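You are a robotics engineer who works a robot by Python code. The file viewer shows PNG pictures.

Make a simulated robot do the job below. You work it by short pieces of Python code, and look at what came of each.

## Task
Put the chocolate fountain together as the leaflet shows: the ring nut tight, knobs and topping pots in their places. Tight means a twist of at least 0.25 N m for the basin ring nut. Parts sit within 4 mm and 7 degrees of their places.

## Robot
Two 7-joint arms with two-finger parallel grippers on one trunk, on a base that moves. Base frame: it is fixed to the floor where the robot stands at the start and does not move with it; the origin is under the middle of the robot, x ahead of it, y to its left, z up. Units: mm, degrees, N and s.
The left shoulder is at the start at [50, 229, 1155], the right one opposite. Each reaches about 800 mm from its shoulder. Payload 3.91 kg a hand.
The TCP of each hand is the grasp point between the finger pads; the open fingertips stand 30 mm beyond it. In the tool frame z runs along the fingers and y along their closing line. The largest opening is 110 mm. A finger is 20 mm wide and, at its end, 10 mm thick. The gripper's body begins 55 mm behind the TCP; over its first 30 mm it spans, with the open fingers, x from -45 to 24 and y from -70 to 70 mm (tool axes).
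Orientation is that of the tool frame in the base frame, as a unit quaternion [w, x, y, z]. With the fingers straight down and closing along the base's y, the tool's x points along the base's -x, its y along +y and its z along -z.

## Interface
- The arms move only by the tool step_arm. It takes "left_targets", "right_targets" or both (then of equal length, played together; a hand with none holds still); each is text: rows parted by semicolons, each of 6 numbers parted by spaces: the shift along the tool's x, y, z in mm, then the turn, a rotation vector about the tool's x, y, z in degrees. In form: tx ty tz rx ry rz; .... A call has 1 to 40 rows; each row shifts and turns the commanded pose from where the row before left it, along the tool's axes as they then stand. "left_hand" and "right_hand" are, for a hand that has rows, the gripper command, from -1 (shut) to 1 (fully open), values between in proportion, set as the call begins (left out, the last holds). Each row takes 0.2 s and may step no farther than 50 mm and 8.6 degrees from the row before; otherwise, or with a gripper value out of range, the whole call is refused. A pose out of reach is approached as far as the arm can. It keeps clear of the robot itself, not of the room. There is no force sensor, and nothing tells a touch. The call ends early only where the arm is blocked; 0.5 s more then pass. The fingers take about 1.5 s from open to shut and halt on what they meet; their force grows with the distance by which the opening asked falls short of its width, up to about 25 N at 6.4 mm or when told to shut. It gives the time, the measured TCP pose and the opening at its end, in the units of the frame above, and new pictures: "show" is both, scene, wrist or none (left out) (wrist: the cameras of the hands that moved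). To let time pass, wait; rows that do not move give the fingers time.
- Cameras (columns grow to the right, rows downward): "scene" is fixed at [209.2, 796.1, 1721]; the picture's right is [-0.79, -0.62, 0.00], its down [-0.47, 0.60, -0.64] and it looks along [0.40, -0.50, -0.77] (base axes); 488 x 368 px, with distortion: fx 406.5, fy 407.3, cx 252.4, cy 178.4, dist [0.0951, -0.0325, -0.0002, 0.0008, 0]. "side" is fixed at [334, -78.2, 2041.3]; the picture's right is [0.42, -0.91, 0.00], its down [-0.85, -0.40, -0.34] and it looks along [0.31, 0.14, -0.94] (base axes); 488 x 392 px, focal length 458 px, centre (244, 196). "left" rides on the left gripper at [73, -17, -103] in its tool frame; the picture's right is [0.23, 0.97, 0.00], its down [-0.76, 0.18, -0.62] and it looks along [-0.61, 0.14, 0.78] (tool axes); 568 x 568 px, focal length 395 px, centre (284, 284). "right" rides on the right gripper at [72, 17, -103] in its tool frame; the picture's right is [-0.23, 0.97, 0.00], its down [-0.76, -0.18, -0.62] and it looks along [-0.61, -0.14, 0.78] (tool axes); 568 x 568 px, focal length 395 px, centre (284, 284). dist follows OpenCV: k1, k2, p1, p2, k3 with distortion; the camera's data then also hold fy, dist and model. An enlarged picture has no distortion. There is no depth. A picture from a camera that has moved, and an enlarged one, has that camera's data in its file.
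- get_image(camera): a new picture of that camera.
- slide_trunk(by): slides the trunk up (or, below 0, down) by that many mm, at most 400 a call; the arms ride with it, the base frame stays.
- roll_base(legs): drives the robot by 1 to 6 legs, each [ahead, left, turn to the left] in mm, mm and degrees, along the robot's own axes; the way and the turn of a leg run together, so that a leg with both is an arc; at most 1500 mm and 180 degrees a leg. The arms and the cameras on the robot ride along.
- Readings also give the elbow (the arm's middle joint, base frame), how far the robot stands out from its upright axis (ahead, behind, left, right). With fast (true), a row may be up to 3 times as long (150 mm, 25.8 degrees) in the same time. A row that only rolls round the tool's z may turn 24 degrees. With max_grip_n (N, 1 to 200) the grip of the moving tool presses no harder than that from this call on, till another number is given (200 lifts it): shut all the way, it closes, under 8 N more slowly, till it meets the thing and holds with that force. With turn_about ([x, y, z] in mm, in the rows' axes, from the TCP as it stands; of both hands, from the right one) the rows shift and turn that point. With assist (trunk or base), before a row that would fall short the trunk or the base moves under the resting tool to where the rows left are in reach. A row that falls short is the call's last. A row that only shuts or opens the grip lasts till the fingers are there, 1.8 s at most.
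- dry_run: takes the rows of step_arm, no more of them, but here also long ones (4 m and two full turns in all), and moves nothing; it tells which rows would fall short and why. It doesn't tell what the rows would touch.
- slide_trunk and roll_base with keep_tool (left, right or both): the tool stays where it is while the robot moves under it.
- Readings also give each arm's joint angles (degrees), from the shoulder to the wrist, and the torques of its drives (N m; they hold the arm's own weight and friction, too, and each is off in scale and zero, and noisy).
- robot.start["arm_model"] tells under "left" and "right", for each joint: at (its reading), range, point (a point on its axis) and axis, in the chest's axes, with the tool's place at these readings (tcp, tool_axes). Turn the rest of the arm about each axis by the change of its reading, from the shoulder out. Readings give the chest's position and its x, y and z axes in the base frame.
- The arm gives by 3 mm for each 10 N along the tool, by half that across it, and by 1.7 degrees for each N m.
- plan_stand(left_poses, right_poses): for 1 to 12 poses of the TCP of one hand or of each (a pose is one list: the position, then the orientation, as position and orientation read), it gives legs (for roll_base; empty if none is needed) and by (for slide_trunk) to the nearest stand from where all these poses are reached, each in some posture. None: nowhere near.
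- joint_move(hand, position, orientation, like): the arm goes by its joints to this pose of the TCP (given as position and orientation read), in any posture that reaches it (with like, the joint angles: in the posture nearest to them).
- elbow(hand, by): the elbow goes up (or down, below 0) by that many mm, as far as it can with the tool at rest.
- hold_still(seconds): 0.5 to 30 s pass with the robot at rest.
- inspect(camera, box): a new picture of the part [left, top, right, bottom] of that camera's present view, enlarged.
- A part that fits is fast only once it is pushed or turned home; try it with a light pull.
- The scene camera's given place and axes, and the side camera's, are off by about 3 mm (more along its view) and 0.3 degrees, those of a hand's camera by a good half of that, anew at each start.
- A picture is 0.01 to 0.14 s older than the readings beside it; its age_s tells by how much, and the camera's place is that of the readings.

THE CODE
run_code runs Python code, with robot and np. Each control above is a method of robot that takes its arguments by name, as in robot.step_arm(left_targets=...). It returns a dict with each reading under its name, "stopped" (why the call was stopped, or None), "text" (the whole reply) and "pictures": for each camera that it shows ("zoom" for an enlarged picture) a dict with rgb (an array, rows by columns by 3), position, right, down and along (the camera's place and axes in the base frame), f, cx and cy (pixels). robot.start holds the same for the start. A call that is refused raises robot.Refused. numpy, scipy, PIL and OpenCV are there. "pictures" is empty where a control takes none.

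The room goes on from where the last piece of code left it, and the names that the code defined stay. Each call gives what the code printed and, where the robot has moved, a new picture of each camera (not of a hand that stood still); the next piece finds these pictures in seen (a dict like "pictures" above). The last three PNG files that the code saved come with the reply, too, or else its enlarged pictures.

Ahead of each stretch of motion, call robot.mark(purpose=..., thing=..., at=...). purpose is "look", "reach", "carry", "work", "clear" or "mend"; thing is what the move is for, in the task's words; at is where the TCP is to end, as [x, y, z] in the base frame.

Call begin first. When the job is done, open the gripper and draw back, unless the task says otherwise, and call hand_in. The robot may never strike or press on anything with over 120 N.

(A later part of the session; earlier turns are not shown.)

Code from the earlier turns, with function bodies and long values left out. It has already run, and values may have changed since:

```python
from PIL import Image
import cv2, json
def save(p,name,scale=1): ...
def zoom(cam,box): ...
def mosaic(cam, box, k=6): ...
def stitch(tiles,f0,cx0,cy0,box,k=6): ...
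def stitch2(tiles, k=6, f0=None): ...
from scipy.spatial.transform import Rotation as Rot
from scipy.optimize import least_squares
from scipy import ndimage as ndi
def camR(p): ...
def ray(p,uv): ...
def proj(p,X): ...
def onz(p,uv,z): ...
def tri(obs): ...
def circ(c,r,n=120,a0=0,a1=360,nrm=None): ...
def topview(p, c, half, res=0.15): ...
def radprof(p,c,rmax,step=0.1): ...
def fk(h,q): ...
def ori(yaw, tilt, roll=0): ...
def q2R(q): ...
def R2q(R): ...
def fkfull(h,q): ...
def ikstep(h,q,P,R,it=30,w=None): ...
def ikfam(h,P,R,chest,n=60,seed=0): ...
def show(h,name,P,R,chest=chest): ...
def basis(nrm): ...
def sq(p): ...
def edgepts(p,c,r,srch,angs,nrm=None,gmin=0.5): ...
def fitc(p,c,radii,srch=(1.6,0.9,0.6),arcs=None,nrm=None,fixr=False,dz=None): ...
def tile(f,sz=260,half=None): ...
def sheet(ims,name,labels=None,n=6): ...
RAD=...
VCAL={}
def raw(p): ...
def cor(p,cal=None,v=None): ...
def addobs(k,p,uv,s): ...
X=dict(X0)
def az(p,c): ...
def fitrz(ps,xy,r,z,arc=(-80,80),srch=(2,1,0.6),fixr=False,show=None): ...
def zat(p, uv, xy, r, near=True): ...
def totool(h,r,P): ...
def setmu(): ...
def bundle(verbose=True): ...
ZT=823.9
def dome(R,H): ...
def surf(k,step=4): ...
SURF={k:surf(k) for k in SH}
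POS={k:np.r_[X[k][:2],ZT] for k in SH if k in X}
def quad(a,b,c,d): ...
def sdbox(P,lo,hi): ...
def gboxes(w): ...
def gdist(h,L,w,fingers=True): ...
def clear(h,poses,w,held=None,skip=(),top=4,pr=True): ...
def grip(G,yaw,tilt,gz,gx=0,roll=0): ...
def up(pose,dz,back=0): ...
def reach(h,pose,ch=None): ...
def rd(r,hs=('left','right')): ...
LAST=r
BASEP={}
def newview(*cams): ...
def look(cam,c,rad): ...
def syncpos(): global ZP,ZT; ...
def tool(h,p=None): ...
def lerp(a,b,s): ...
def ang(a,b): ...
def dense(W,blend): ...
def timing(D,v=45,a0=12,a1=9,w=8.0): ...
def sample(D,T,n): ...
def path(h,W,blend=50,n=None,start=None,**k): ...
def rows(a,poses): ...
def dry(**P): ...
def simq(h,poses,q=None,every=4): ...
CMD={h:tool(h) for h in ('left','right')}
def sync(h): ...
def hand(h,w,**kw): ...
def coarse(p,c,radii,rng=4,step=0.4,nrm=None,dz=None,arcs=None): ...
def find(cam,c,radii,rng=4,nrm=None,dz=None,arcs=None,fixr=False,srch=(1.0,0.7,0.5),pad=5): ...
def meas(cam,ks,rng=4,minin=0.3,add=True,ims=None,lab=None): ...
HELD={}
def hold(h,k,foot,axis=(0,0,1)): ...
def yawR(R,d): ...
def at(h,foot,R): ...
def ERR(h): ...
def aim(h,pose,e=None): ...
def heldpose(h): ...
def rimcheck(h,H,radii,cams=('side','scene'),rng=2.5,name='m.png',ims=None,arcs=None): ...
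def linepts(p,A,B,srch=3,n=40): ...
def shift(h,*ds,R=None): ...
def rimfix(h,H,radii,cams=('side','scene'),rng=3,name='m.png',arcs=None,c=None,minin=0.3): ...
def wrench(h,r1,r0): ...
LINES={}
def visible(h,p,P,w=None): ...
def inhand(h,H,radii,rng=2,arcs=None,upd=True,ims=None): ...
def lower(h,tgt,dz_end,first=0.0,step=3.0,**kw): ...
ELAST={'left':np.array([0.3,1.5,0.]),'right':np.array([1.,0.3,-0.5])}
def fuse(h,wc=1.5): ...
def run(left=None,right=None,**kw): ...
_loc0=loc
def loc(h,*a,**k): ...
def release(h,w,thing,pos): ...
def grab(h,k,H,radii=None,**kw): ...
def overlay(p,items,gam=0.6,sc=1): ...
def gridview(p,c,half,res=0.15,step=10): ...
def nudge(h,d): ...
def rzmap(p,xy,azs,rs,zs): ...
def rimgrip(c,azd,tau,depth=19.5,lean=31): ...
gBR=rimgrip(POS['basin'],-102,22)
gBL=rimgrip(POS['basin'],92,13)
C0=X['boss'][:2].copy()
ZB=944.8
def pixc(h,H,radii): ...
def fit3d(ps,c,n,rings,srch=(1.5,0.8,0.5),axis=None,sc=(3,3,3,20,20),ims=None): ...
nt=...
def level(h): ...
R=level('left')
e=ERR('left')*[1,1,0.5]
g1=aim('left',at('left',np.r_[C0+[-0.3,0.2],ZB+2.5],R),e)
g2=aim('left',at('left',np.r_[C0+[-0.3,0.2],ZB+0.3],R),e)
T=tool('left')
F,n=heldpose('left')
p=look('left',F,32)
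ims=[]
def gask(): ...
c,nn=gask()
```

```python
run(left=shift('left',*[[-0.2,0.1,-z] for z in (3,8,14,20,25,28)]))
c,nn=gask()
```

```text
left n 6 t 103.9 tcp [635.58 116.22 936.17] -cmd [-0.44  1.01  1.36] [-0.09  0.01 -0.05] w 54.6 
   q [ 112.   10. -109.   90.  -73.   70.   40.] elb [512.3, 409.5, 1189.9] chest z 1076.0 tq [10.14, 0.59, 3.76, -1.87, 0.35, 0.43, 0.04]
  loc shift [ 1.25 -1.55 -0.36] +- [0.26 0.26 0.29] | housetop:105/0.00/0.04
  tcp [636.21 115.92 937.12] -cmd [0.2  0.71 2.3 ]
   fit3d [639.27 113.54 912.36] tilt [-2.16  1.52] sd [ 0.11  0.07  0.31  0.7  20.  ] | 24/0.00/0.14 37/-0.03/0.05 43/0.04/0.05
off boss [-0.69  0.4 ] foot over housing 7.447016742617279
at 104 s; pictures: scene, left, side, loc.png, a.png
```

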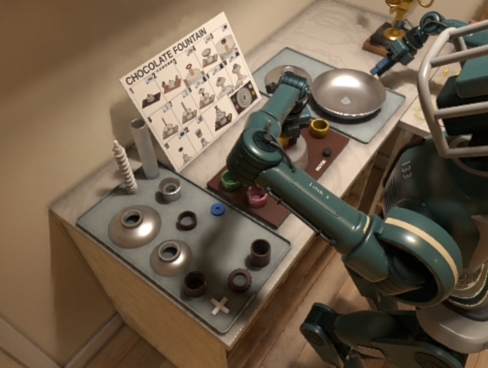

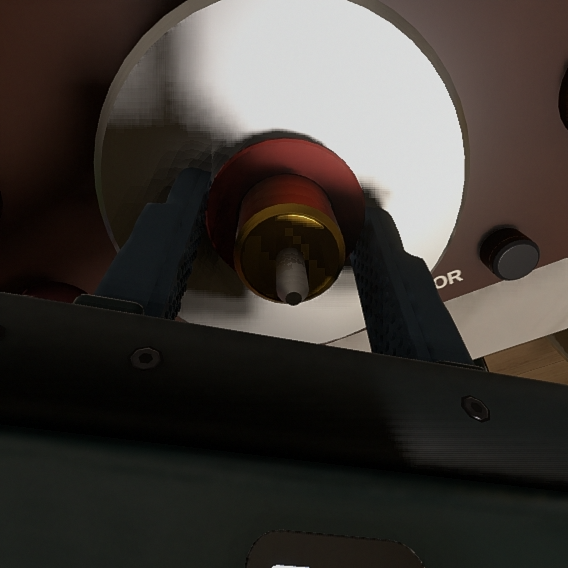

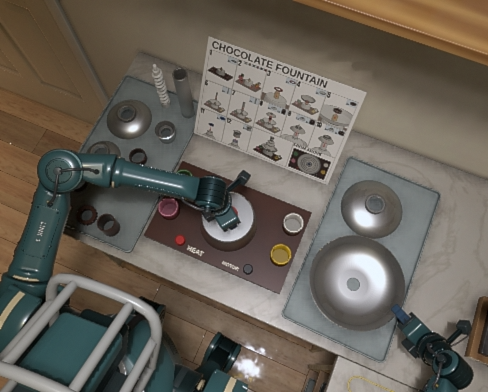

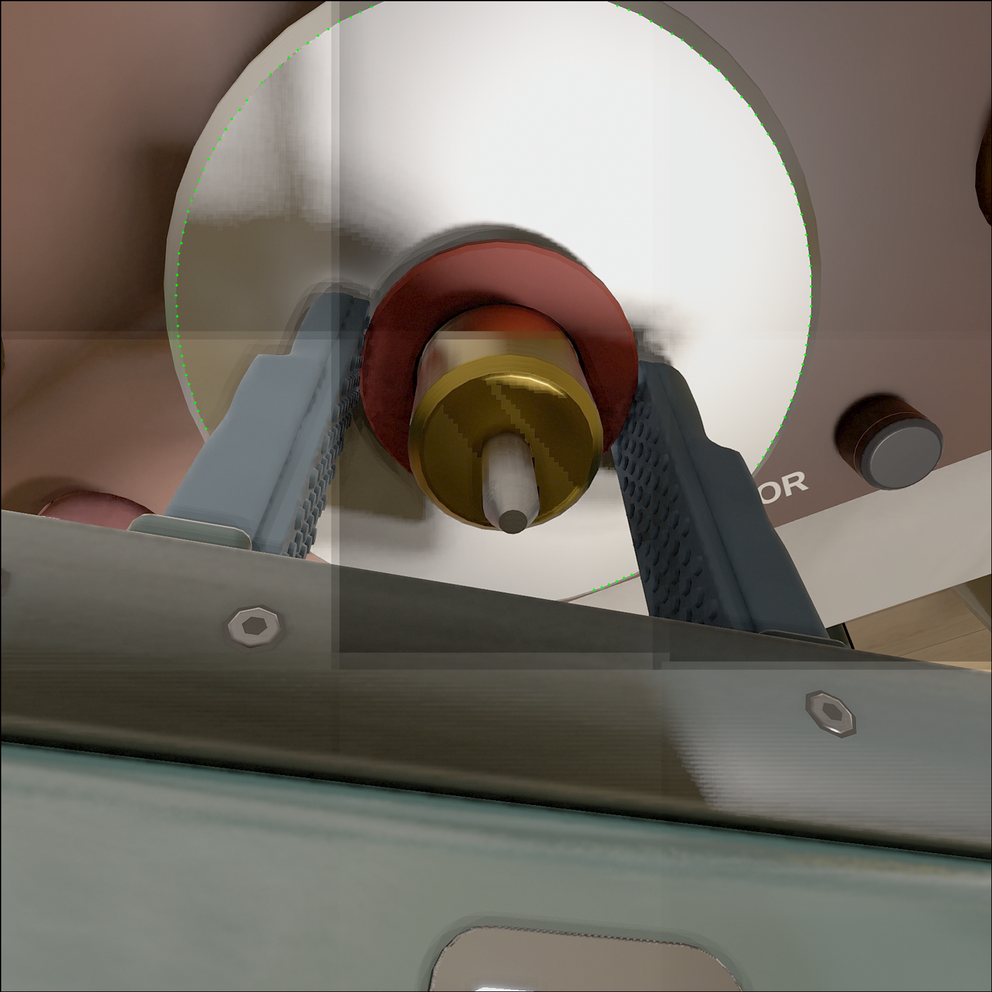

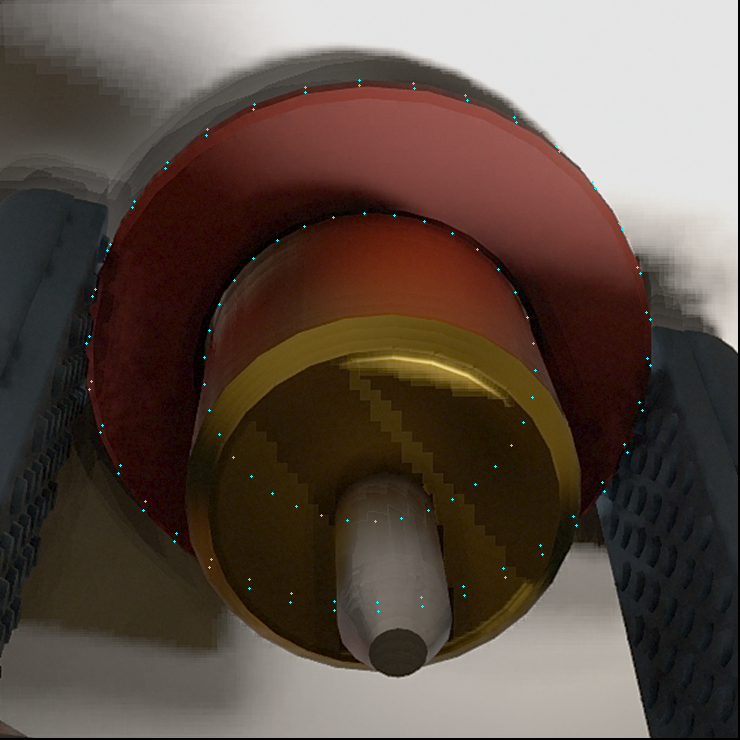

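```python
release('left',66,'red gasket',np.r_[C0,X['housetop'][2]])
p=look('left',np.r_[C0,906],34); f=fitc(p,np.r_[C0,X['housetop'][2]+2.4],[28],arcs=[[(az(p,C0)-90,az(p,C0)+90)]],srch=(2,1,.5)); print('gasket',f['c'],f['r'],f['inl']); save(p,'a.png')
hBL=up(gBL,0,32)
W=[up(CMD['left'],105),(hBL[0]+[0,35,75],lerp(CMD['left'],hBL,.85)[1]),up(hBL,0,18),hBL]
pl=path('left',W,blend=[38,60,15],a1=4); clear('left',pl,46); dry(left=pl); simq('left',pl,every=6)
robot.mark(purpose='reach',thing='basin',at=gBL[0].round(0).tolist())
run(left=pl,wl=46)
```

```text
gasket [639.73 112.95 905.82] [27.88] 0.8833333333333333
  clear left gasket 6.2 tip+@0; housing 6.5 fing-@0; yellow 8.1 fing-@15; basin 24.4 tip+@15
every row is in reach
    0 [ 113.   10. -108.   89.  -72.   71.   40.] elb [ 510.  407. 1190.] 
    6 [ 115.   -2. -102.   78.  -66.   64.   61.] elb [ 504.  345. 1205.] 
    12 [ 109.  -15. -111.   73.  -77.   41.   93.] elb [ 503.  274. 1164.] 
    15 [ 106.  -18. -112.   69.  -79.   40.   93.] elb [ 503.  262. 1148.] 
left n 16 t 108.0 tcp [ 615.77 -109.38  903.1 ] -cmd [-2.33  1.66  0.3 ] [0.   0.09 0.11] w 45.6 
   q [ 107.  -18. -114.   70.  -77.   38.   94.] elb [501.5, 262.0, 1155.6] chest z 1077.5 tq [11.95, 2.77, 4.62, -3.4, -0.26, -0.63, -0.01]
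at 108 s; pictures: scene, left, side, a.png
```

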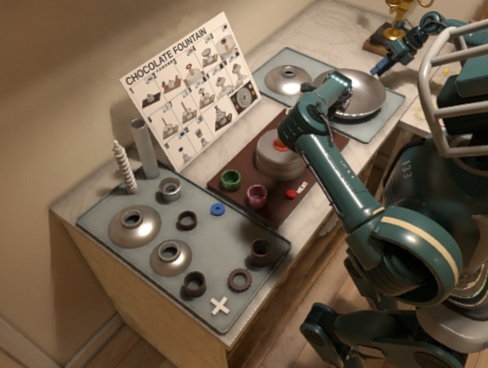

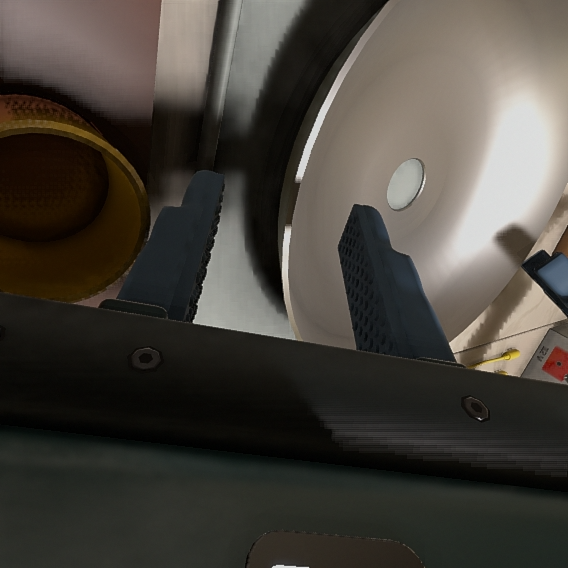

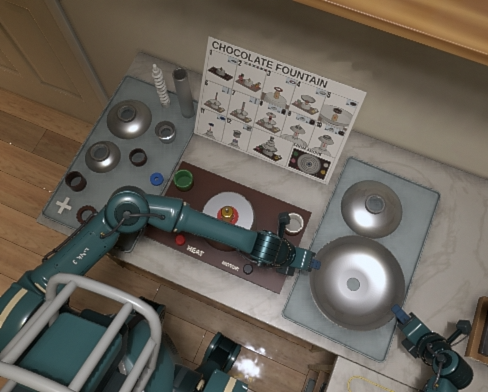

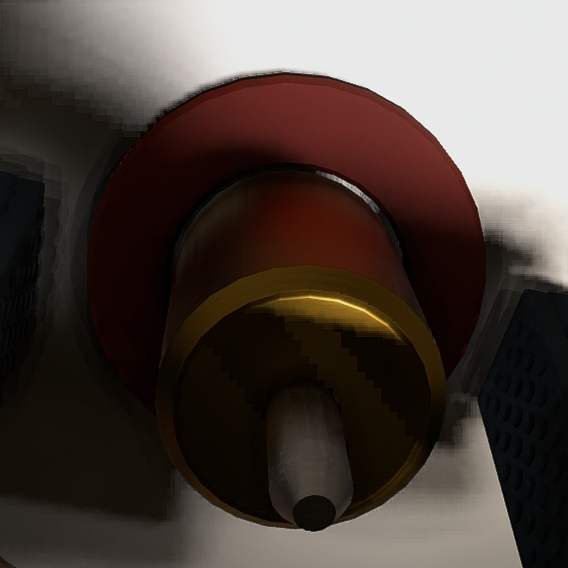

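```python
RAD['basinhole']=[17.45]
newview('right'); fuse('right',0.5)
loc('left',['basin','basinhole','yellowP'],['right'],name='a.png',srch=(1.2,1,.6))
loc('right',['basin','basinhole'],name='b.png',srch=(1.2,1,.6))
for h,g in (('left',gBL),('right',gBR)):
    T=tool(h); print(h,'grip pose in tool',(g[0]-T[0])@T[1])
```

```text
loc shift [ 2.24 -0.02  0.21] +- [0.21 0.16 0.38] | basin:31/0.06/0.24 basinhole:52/-0.12/0.21 yellowP:61/0.02/0.09 yellowP:40/-0.07/0.08 right:55/-0.24/0.28
  tcp [ 616.46 -108.04  903.77] -cmd [-1.63  3.    0.97]
  loc shift [ 0.   -0.51  0.76] +- [0.36 0.34 0.49] | basin:87/-0.09/0.18 basinhole:114/-0.01/0.10
  tcp [ 589.21 -389.64  901.28] -cmd [ 1.33 -0.91  1.29]
left grip pose in tool [ 0.95  2.14 34.68]
right grip pose in tool [-1.74  0.18 30.77]
at 108 s; pictures: a.png, b.png
```

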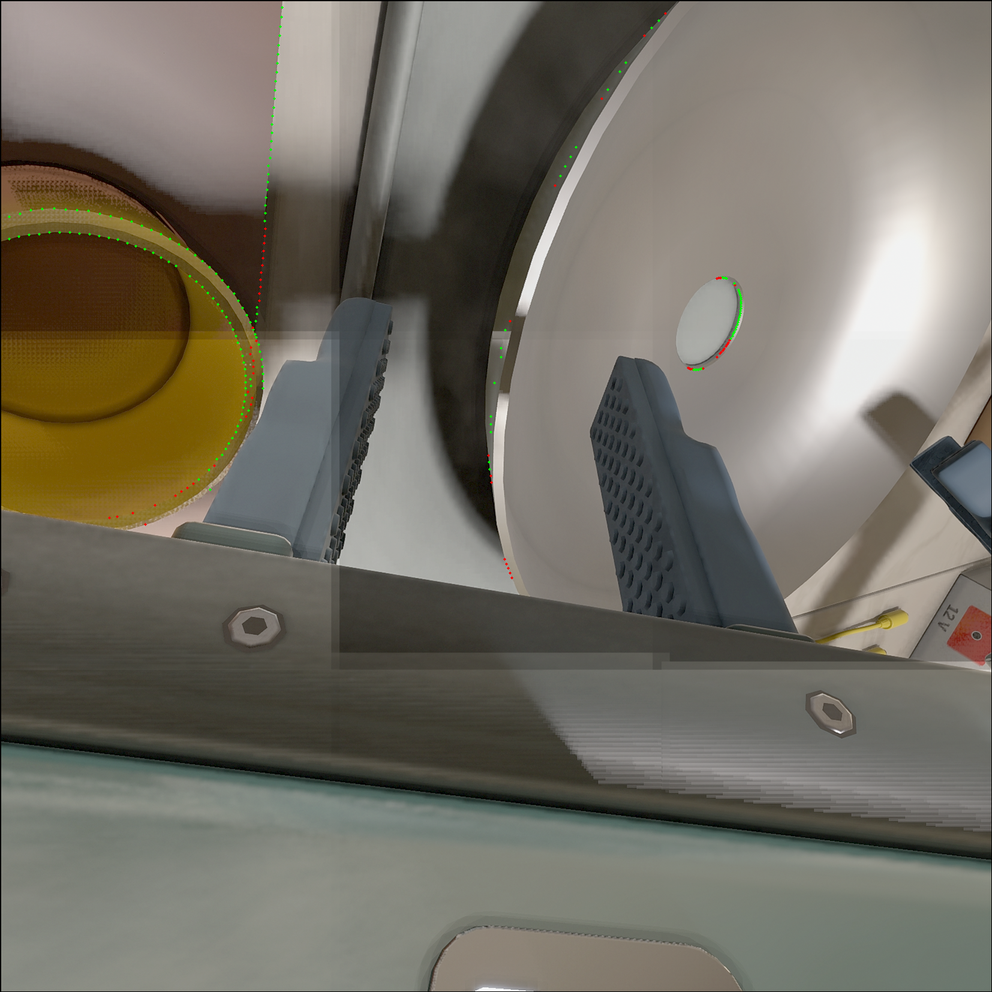

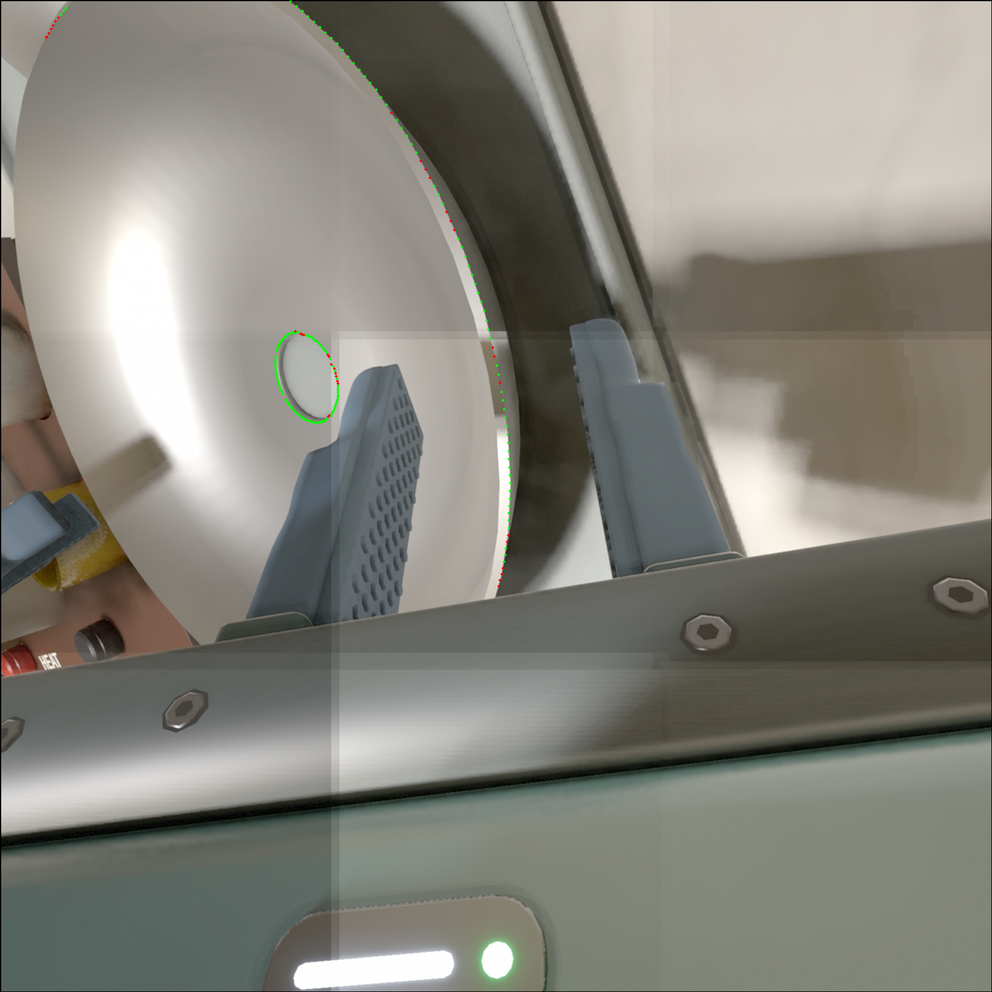

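```python
def coarseloc(h,circles=(),lines=(),arcs={},rng=3.0,step=0.5):
    b=BASEP[h]; vid=b['vid']
    if '_full' not in b:
        A=stitch2(mosaic(h,[0,0,568,385],k=2.9)); A['cam']=h; A['vid']=vid; b['_full']=A
    A=b['_full']; p=cor(A); Ps=[];Ts=[]
    for k in circles:
        for r in RAD[k]:
            a0=az(p,X[k]); ar=arcs.get(k,(0,360)); an=np.radians(np.arange(a0+ar[0],a0+ar[1],min(8,200/r)))
            Ps.append(X[k]+r*np.c_[np.cos(an),np.sin(an),0*an]); Ts.append(np.c_[-np.sin(an),np.cos(an),0*an])
    for k in lines:
        a,bb=LINES[k]; Ps.append(a+np.linspace(0,1,80)[:,None]*(bb-a)); Ts.append(np.tile((bb-a)/np.linalg.norm(bb-a),(80,1)))
    Ps=np.concatenate(Ps);Ts=np.concatenate(Ts); m=visible(h,p,Ps); Ps=Ps[m];Ts=Ts[m]
    t=proj(p,Ps+Ts*.1)-proj(p,Ps); t/=np.linalg.norm(t,axis=1)[:,None]; Ns=np.c_[t[:,1],-t[:,0]]
    im=sq(A); gx=ndi.gaussian_filter(im,(2,2,0),order=(0,1,0)); gy=ndi.gaussian_filter(im,(2,2,0),order=(1,0,0))
    g=np.arange(-rng,rng+1e-6,step); O=np.array([[a,b_,c] for a in g for b_ in g for c in g])
    uv=(proj(p,(Ps[None]-O[:,None]).reshape(-1,3))-.5).reshape(len(O),-1,2).astype(np.float32)
    a=cv2.remap(gx,uv[...,0],uv[...,1],cv2.INTER_LINEAR); c=cv2.remap(gy,uv[...,0],uv[...,1],cv2.INTER_LINEAR)
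    s=np.sqrt(np.linalg.norm(a*Ns[None,:,0,None]+c*Ns[None,:,1,None],axis=2)).mean(1); s=s*(1-0.004*(O**2).sum(1))
    VCAL[vid]=VCAL[vid]+np.r_[camR(b)@O[s.argmax()],0,0,0]; return O[s.argmax()]
def loc(h,circles=(),lines=(),arcs={},rng=3.0,**k):
    o=coarseloc(h,circles,lines,arcs,rng); k.setdefault('srch',(1.0,.7,.5)); T=_loc0(h,circles,lines,arcs=arcs,**k); ELAST[h]=T[0]-CMD[h][0]; return T
loc('left',['basin','basinhole','yellowP'],['right'],name='a.png')
loc('right',['basin','basinhole'],name='b.png')
for h,g in (('left',gBL),('right',gBR)):
    T=tool(h); print(h,'grip pose in tool',(g[0]-T[0])@T[1])
if abs(((gBL[0]-tool('left')[0])@tool('left')[1])[1])<3:
    pl=path('left',[aim('left',gBL)],v=10,a0=2,a1=2); pr=path('right',[aim('right',gBR)],v=10,a0=2,a1=2,n=len(pl)); clear('left',pl[:3],46); clear('left',pl,26)
    run(left=pl,right=pr,wl=24,wr=24)
    loc('left',['basin','basinhole','yellowP'],['right'],name='a.png'); loc('right',['basin','basinhole'],name='b.png')
    for h,g in (('left',gBL),('right',gBR)):
        T=tool(h); print(h,'grip pose in tool',(g[0]-T[0])@T[1])
```

```text
loc shift [ 1.78 -0.85 -2.33] +- [0.18 0.14 0.34] | basin:96/0.07/0.09 basinhole:32/-0.07/0.23 yellowP:61/-0.02/0.06 yellowP:38/-0.06/0.06 right:54/-0.03/0.08
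  tcp [ 616.05 -108.79  901.13] -cmd [-2.04  2.25 -1.67]
  loc shift [ 0.64  0.96 -1.22] +- [0.36 0.26 0.45] | basin:180/0.03/0.11 basinhole:23/0.07/0.23
  tcp [ 589.89 -388.3   899.18] -cmd [ 2.01  0.43 -0.81]
left grip pose in tool [ 1.95  2.91 32.21]
right grip pose in tool [-1.17  0.3  28.26]
  clear left yellow 7.5 fing-@0; basin 20.2 tip-@2; tray 21.9 @2; plate 23.3 tip-@1
  clear left basin 8.8 tip-@5; tray 15.6 @5; yellow 15.7 rail@5; plate 31.4 fing-@5
left n 6 t 109.6 tcp [ 626.26 -126.58  876.88] -cmd [-1.63  2.51 -0.86] [0.13 0.06 0.02] w 23.5 
   q [ 102.  -22. -115.   62.  -77.   39.   90.] elb [499.1, 241.7, 1127.8] chest z 1077.5 tq [12.22, 2.4, 4.4, -2.91, -0.19, -0.61, 0.01]
right n 6 t 109.6 tcp [ 601.49 -376.53  875.47] -cmd [ 1.64  0.95 -1.48] [-0.05  0.04  0.27] w 23.9 
   q [ 81.  94. -91.  87. -57.  57.  -1.] elb [219.9, -392.4, 1078.5] chest z 1077.5 tq [5.21, 3.28, 6.6, -0.43, 0.46, -0.59, 0.14]
  loc shift [ 0.98 -0.44 -1.14] +- [0.21 0.13 0.27] | basin:55/-0.08/0.09 basinhole:28/-0.03/0.20 yellowP:24/0.01/0.05 yellowP:24/-0.03/0.09 right:59/-0.01/0.05
  tcp [ 627.36 -125.53  876.94] -cmd [-0.53  3.55 -0.8 ]
  loc shift [ 0.53 -1.1  -0.16] +- [0.33 0.26 0.45] | basin:102/-0.03/0.10 basinhole:20/0.01/0.15
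  tcp [ 601.45 -377.49  874.88] -cmd [ 1.61 -0.   -2.08]
left grip pose in tool [-1.83  0.63  1.  ]
right grip pose in tool [ 0.59 -1.08 -0.65]
at 110 s; pictures: scene, right, left, side, a.png, b.png
```

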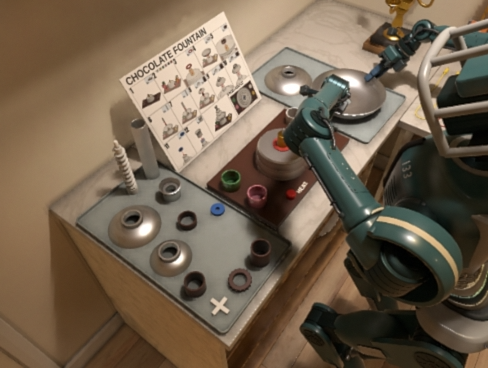

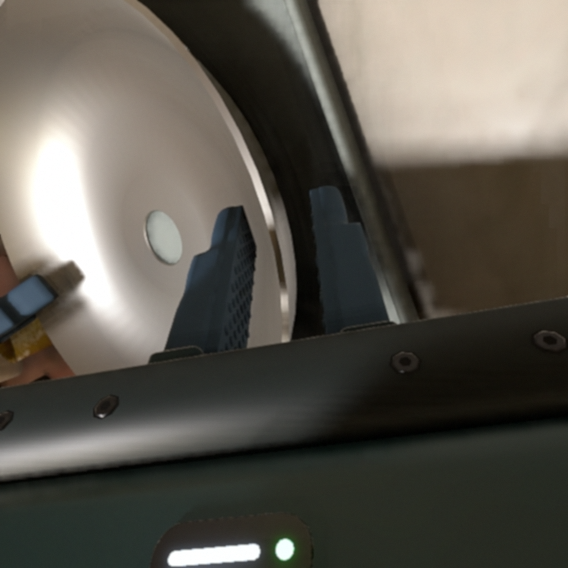

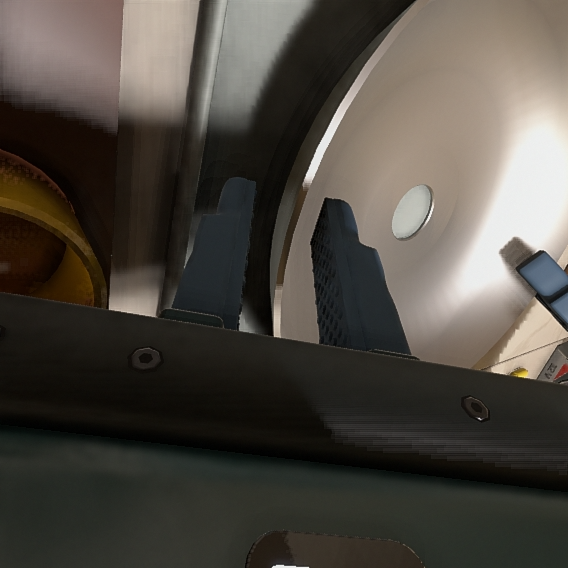

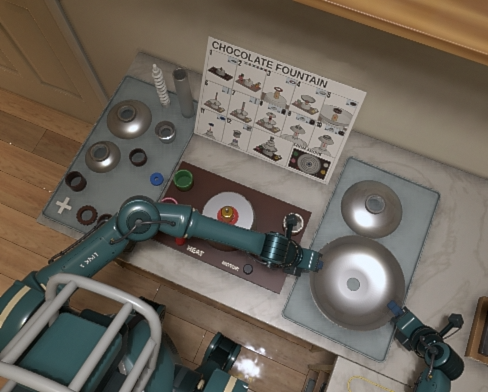

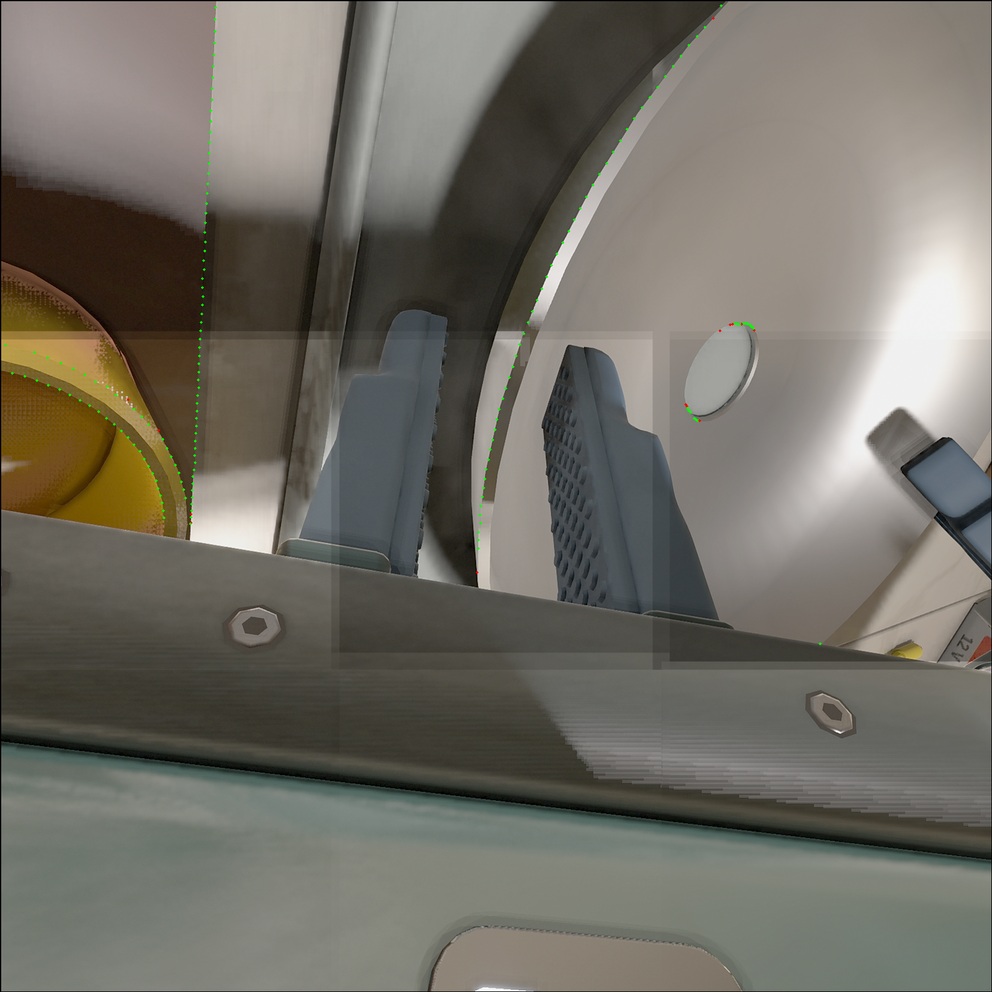

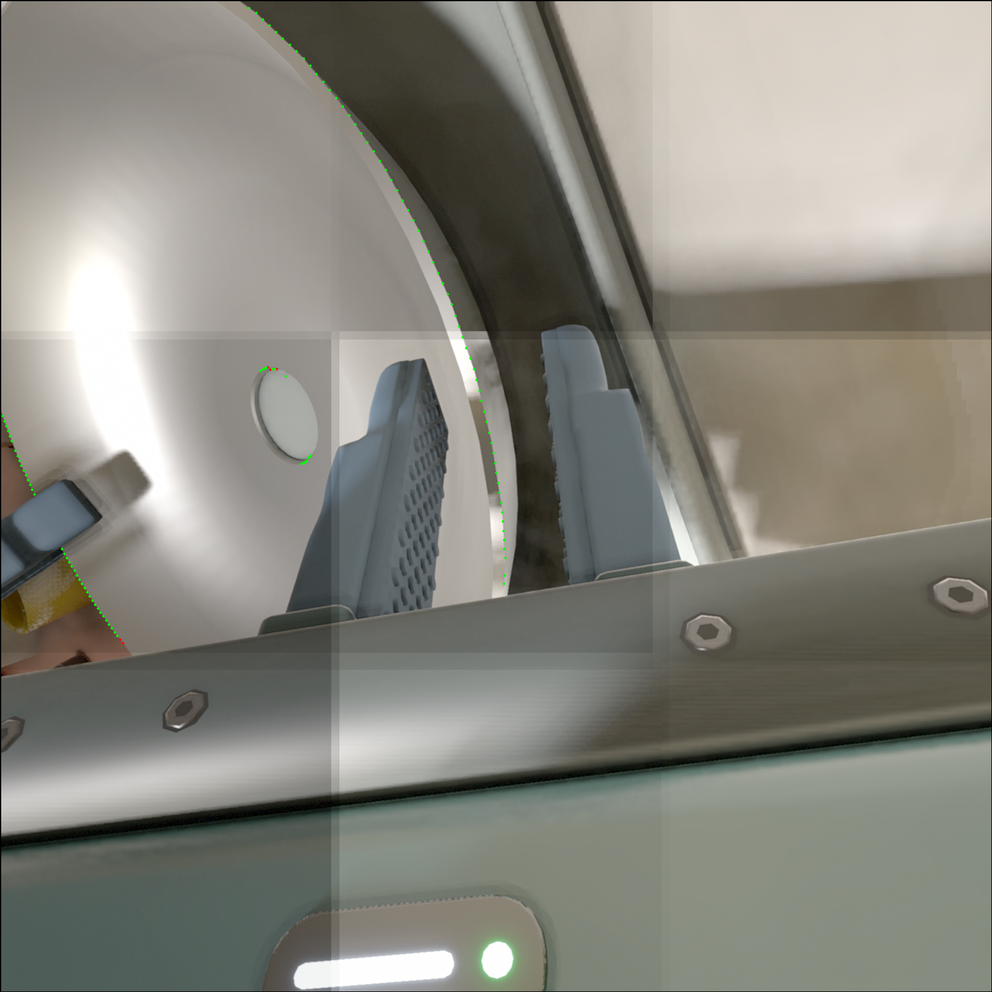

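```python
r=run(left=[CMD['left']],right=[CMD['right']],wl=0,wr=0); rG=LAST
newview('side'); f=meas('side',['basinhole'],add=False)['basinhole']
B0=np.r_[f['c'][:2],ZT]; POS['basin']=B0.copy()
d=np.r_[C0,ZB+7]-B0
W=[B0+[0,0,105],np.r_[C0+[-2,-130],990],np.r_[C0,990],np.r_[C0,ZB+7]]
I=np.eye(3); pb=path('left',[(w,I) for w in W],blend=[45,90,20],start=(B0,I),v=35,a0=6,a1=2.5)
def both(pb,B0): return {h:[(CMD[h][0]+P-B0,CMD[h][1]) for P,_ in pb] for h in CMD}
PP=both(pb,B0); POSb=POS.pop('basin')
clear('left',PP['left'],4); clear('right',PP['right'],4); dry(**PP)
Wd=np.concatenate([SURF[k]+POS[k] for k in ('housing','yellow','white','black','tierL')])
from scipy.spatial import cKDTree
kt=cKDTree(Wd); print('basin gap',[round(kt.query(SURF['basin'][::3]+P)[0].min()) for P,_ in pb])
robot.mark(purpose='carry',thing='basin',at=(CMD['left'][0]+np.r_[C0,906.4]-B0).round(0).tolist())
r=run(**PP); print('load',wrench('left',LAST,rG),wrench('right',LAST,rG))
newview('side','scene'); Bc=np.r_[C0,ZB+7]
p=look('side',Bc,40); Image.fromarray(overlay(p,[(np.r_[C0,ZB-1.5],15.7),(Bc+[0,0,2.4],17.45)],sc=2)).save('a.png')
```

```text
left n 1 t 110.4 tcp [ 626.42 -126.57  878.14] -cmd [-1.48  2.51  0.39] [0.2  0.16 0.36] w 4.8 
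   q [ 102.  -22. -114.   61.  -77.   39.   90.] elb [497.9, 241.3, 1125.8] chest z 1077.6 tq [11.29, 2.66, 3.07, -2.8, -0.08, 0.22, -0.1]
right n 1 t 110.4 tcp [ 601.06 -375.55  876.36] -cmd [ 1.22  1.93 -0.6 ] [-0.47 -0.02  0.7 ] w 2.8 
   q [ 81.  94. -91.  88. -58.  57.  -1.] elb [225.1, -393.8, 1075.5] chest z 1077.6 tq [4.42, 5.84, 5.82, -2.0, -0.25, -0.62, 0.42]
   side basinhole d [0.08 0.04] r [17.39] inl 1.00 
  clear left yellow 21.8 rail@0; tray 27.4 @0; housing 44.0 tip-@12; plate 46.4 fing-@0
  clear right tray 26.5 @0; candle 32.8 cam@3; housing 88.2 tip-@22; yellow 100.0 tip+@22
every row is in reach
basin gap [37, 45, 58, 74, 85, 88, 87, 88, 89, 90, 66, 47, 39, 35, 29, 25, 25, 24, 19, 14, 14, 11, 8]
left n 23 t 115.3 tcp [ 634.48  237.51 1004.93] -cmd [-0.79 -0.06 -1.3 ] [ 0.25  0.21 -0.26] w 4.6 
   q [ 118.   46. -108.  111.  -70.   53.   66.] elb [427.2, 585.1, 1176.3] chest z 1075.7 tq [10.91, 0.69, 5.29, -3.47, -0.51, -0.37, -0.05]
right n 23 t 115.3 tcp [ 607.44   -9.99 1004.71] -cmd [ 0.22  0.84 -0.74] [-0.94  0.14  0.48] w 2.7 
   q [ 99.  62. -83. 127. -95.  67.  87.] elb [388.0, -346.5, 1104.8] chest z 1075.7 tq [10.07, 2.5, 7.26, -2.06, -0.65, -0.7, 0.34]
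load [-3.19  2.98 -1.06] [ 1.41  1.42 -6.55]
at 115 s; pictures: scene, right, left, side, a.png
```

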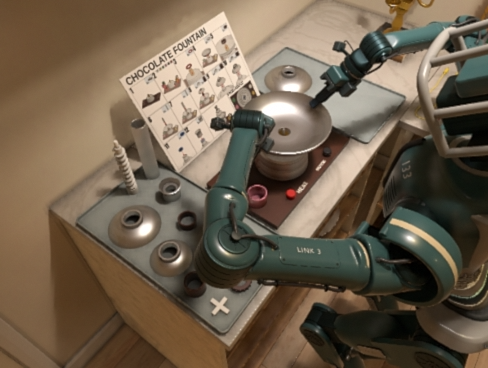

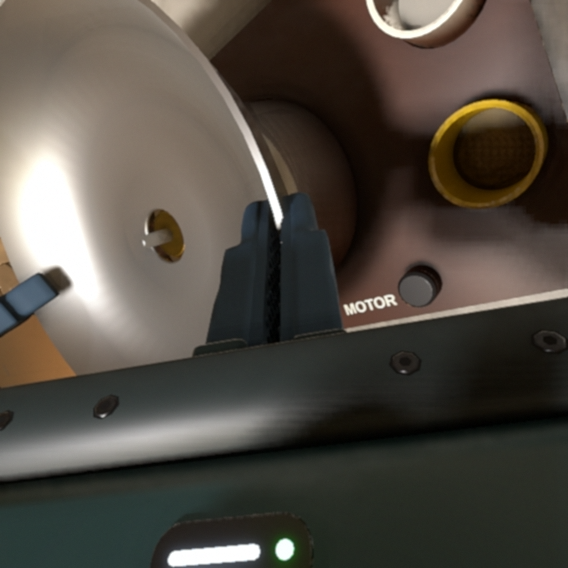

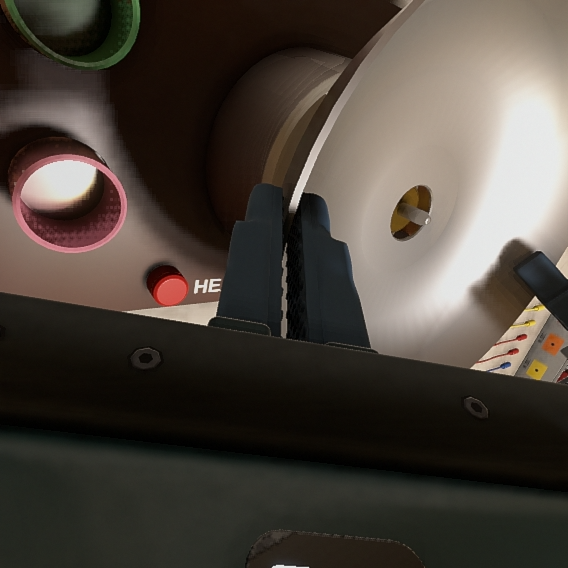

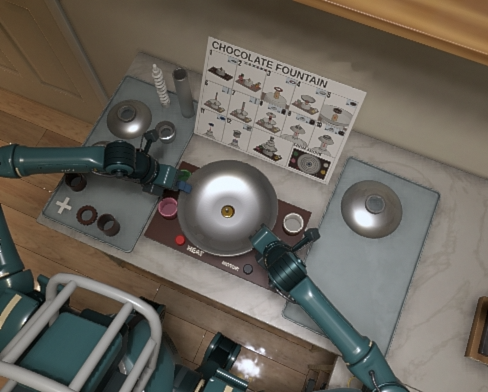

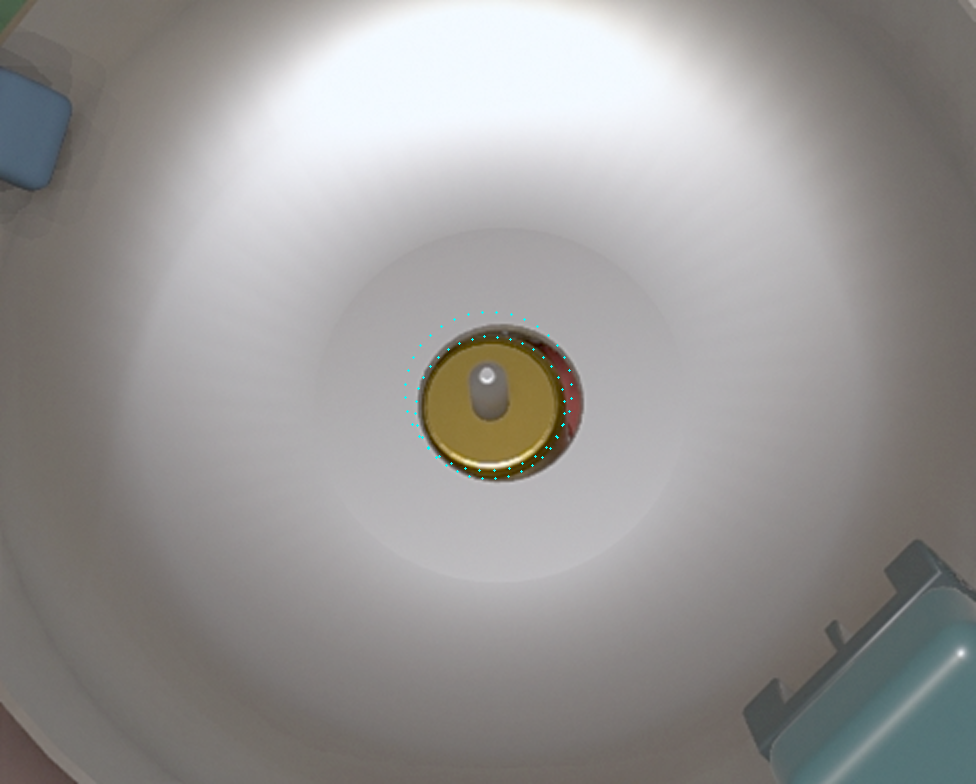

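```python
def basinfix(c,rng=5):
    newview('side','scene'); ims=[]; fs=[]
    for cam in ('side','scene'):
        f=find(cam,c,[17.45],rng,pad=12); fs.append(f); ims.append(tile(f,370)); print('  ',cam,f['c'],f['r'],'%.2f'%f['inl'])
    P,e=tri([(f['p'],f['uv']) for f in fs]); print('  hole',P,e,'off',P[:2]-C0)
    fs=[find(cam,P+[0,0,40.8],[122.05],3,pad=6) for cam in ('side','scene')]
    Q,e=tri([(f['p'],f['uv']) for f in fs]); print('  rim',Q,e,[f['r'] for f in fs],'tilt',np.degrees((Q-P)[:2]/40.8)); ims+= [tile(f,370) for f in fs]
    sheet(ims,'m.png'); return P,Q
Ph,Pr=basinfix(Bc+[0,-2,2.2]); print('start: hole',X['basinhole'],'rim',X['basin'])
```

```text
side [638.74 109.7  954.  ] [17.21] 1.00
   scene [638.08 112.36 954.  ] [17.29] 0.69
  hole [639.45 110.13 951.52] [0.02 0.02] off [-0.52 -3.01]
  rim [639.45 110.29 992.81] [0.12 0.12] [array([122.16]), array([122.6])] tilt [0.01 0.22]
start: hole [ 632.5  -253.54  825.6 ] rim [ 633.05 -253.73  866.31]
at 115 s; pictures: m.png
```

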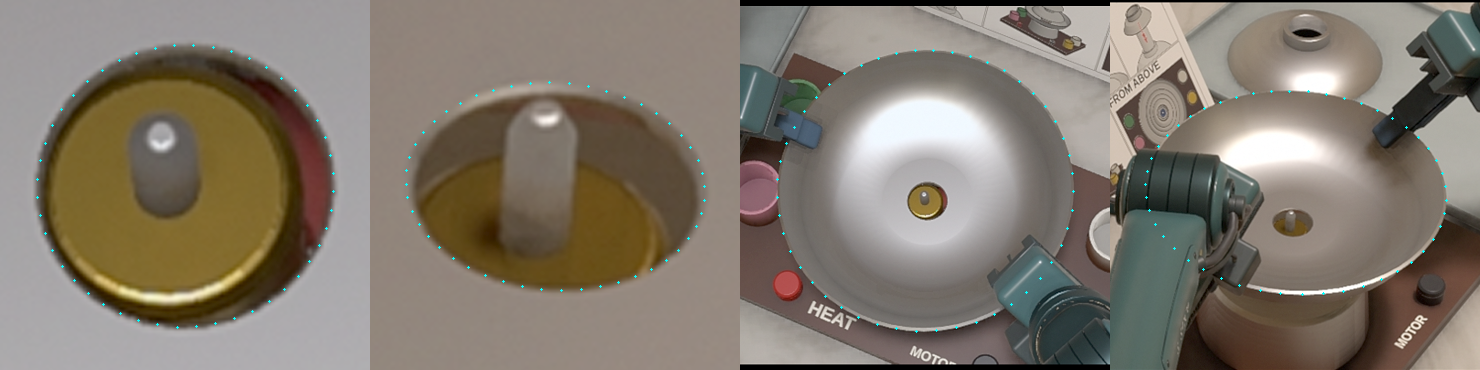

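```python
def shift2(*ds): return {h:shift(h,*ds) for h in CMD}
d=np.r_[(C0-Ph[:2])*0.9,0]
run(**shift2(d*.5,d+[0,0,-1],d+[0,0,-3],d+[0,0,-5]))
Ph,Pr=basinfix(np.r_[C0,Ph[2]-5],3)
```

```text
left n 4 t 116.5 tcp [633.8  239.85 999.74] -cmd [-1.92 -0.42 -1.5 ] [0.34 0.16 0.03] w 4.6 
   q [ 117.   46. -108.  112.  -70.   53.   66.] elb [427.7, 584.7, 1176.0] chest z 1075.7 tq [10.53, -0.04, 5.42, -3.69, -0.27, -0.36, -0.15]
right n 4 t 116.5 tcp [608.25  -6.87 999.29] -cmd [ 0.56  1.26 -1.16] [-0.91  0.21  0.52] w 2.7 
   q [ 98.  61. -84. 127. -96.  66.  87.] elb [389.6, -345.1, 1103.5] chest z 1075.7 tq [10.1, 2.27, 6.74, -2.76, -0.79, -0.47, 0.45]
   side [639.73 113.39 946.52] [17.24] 1.00
   scene [639.68 113.3  946.52] [17.24] 0.85
  hole [639.68 113.37 946.6 ] [0.03 0.03] off [-0.28  0.23]
  rim [639.59 113.39 987.76] [0.04 0.04] [array([122.17]), array([122.38])] tilt [-0.12  0.04]
at 117 s; pictures: scene, right, left, side, m.png
```

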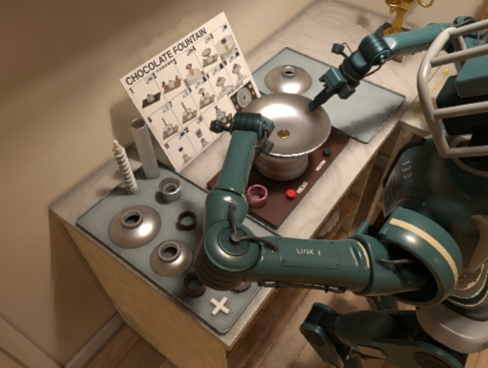

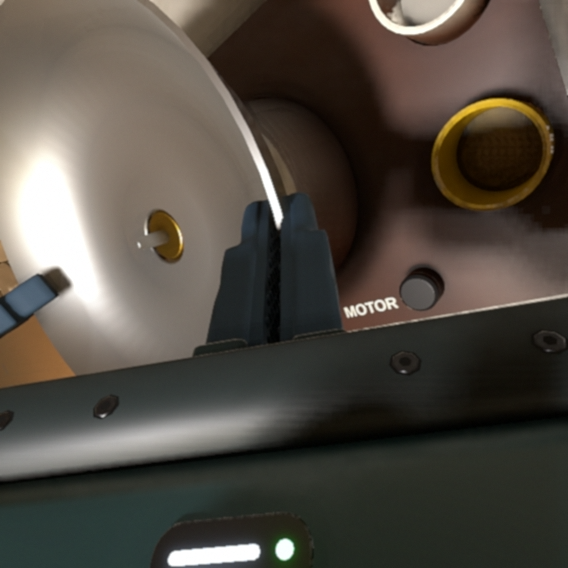

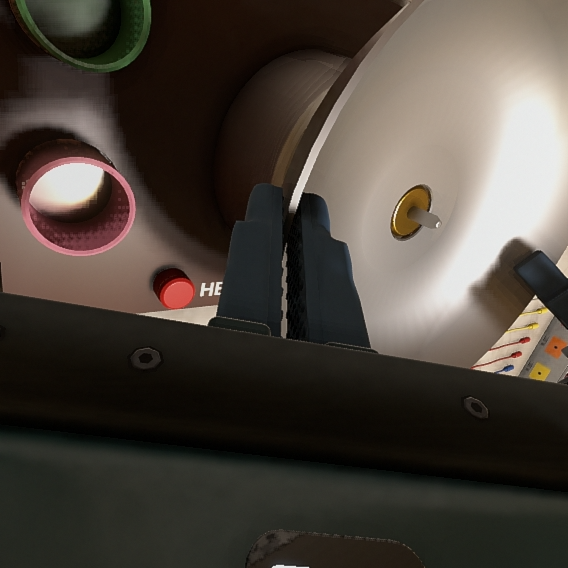

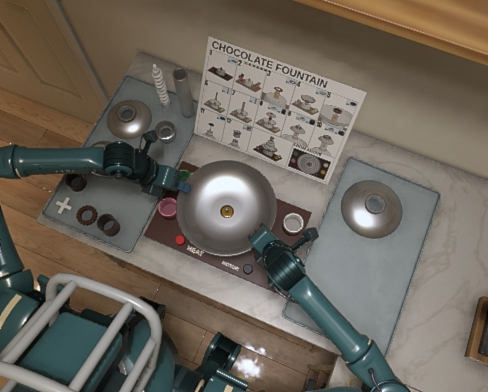

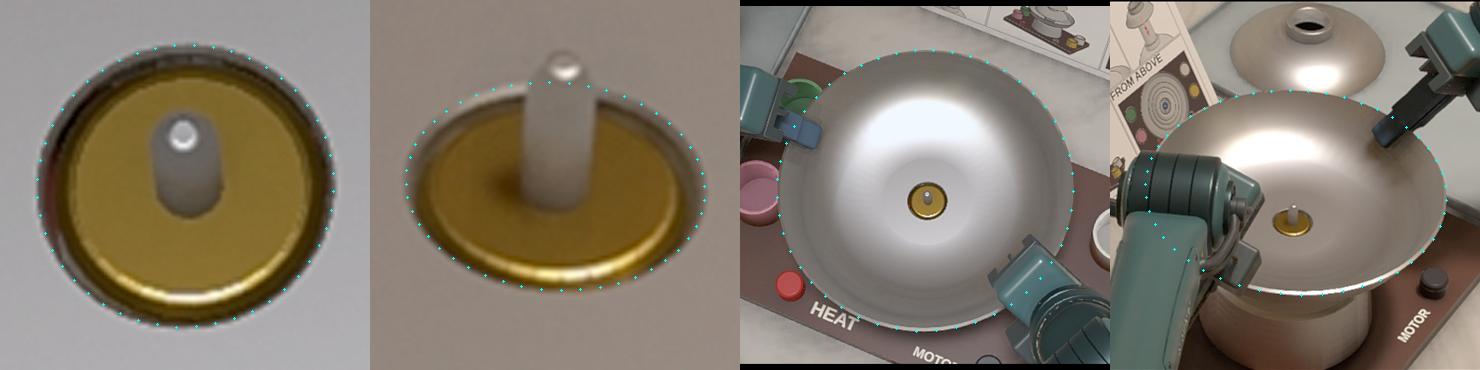

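```python
r0=LAST
run(**shift2(*[[0.2,-0.2,-z] for z in (2,5,10,17,24,30,35,38.5)]))
print(wrench('left',LAST,r0),wrench('right',LAST,r0))
Ph,Pr=basinfix(np.r_[C0,909.3],3)
```

```text
left n 8 t 118.4 tcp [635.06 239.88 962.62] -cmd [-0.87 -0.19 -0.12] [ 0.11 -0.05 -0.36] w 4.7 
   q [ 113.   46. -110.  112.  -75.   48.   67.] elb [435.4, 586.9, 1159.3] chest z 1077.5 tq [9.2, 0.9, 4.15, -2.96, -0.54, -0.06, -0.04]
right n 8 t 118.4 tcp [608.45  -6.57 961.32] -cmd [ 0.56  1.76 -0.63] [-0.66 -0.21  0.18] w 2.9 
   q [  94.   62.  -86.  129. -103.   62.   89.] elb [387.4, -344.6, 1088.0] chest z 1077.5 tq [8.1, 2.83, 5.24, -0.58, -0.24, -0.14, 0.28]
[-0.62 -0.62  3.13] [ 3.84 -0.04  2.69]
   side [641.17 113.67 909.3 ] [17.37] 0.66
   scene [641.39 112.28 909.3 ] [17.41] 0.64
  hole [640.74 113.42 910.64] [0.06 0.06] off [0.78 0.28]
  rim [640.17 113.35 951.63] [0.33 0.33] [array([122.28]), array([121.94])] tilt [-0.81 -0.1 ]
at 118 s; pictures: scene, right, left, side, m.png
```

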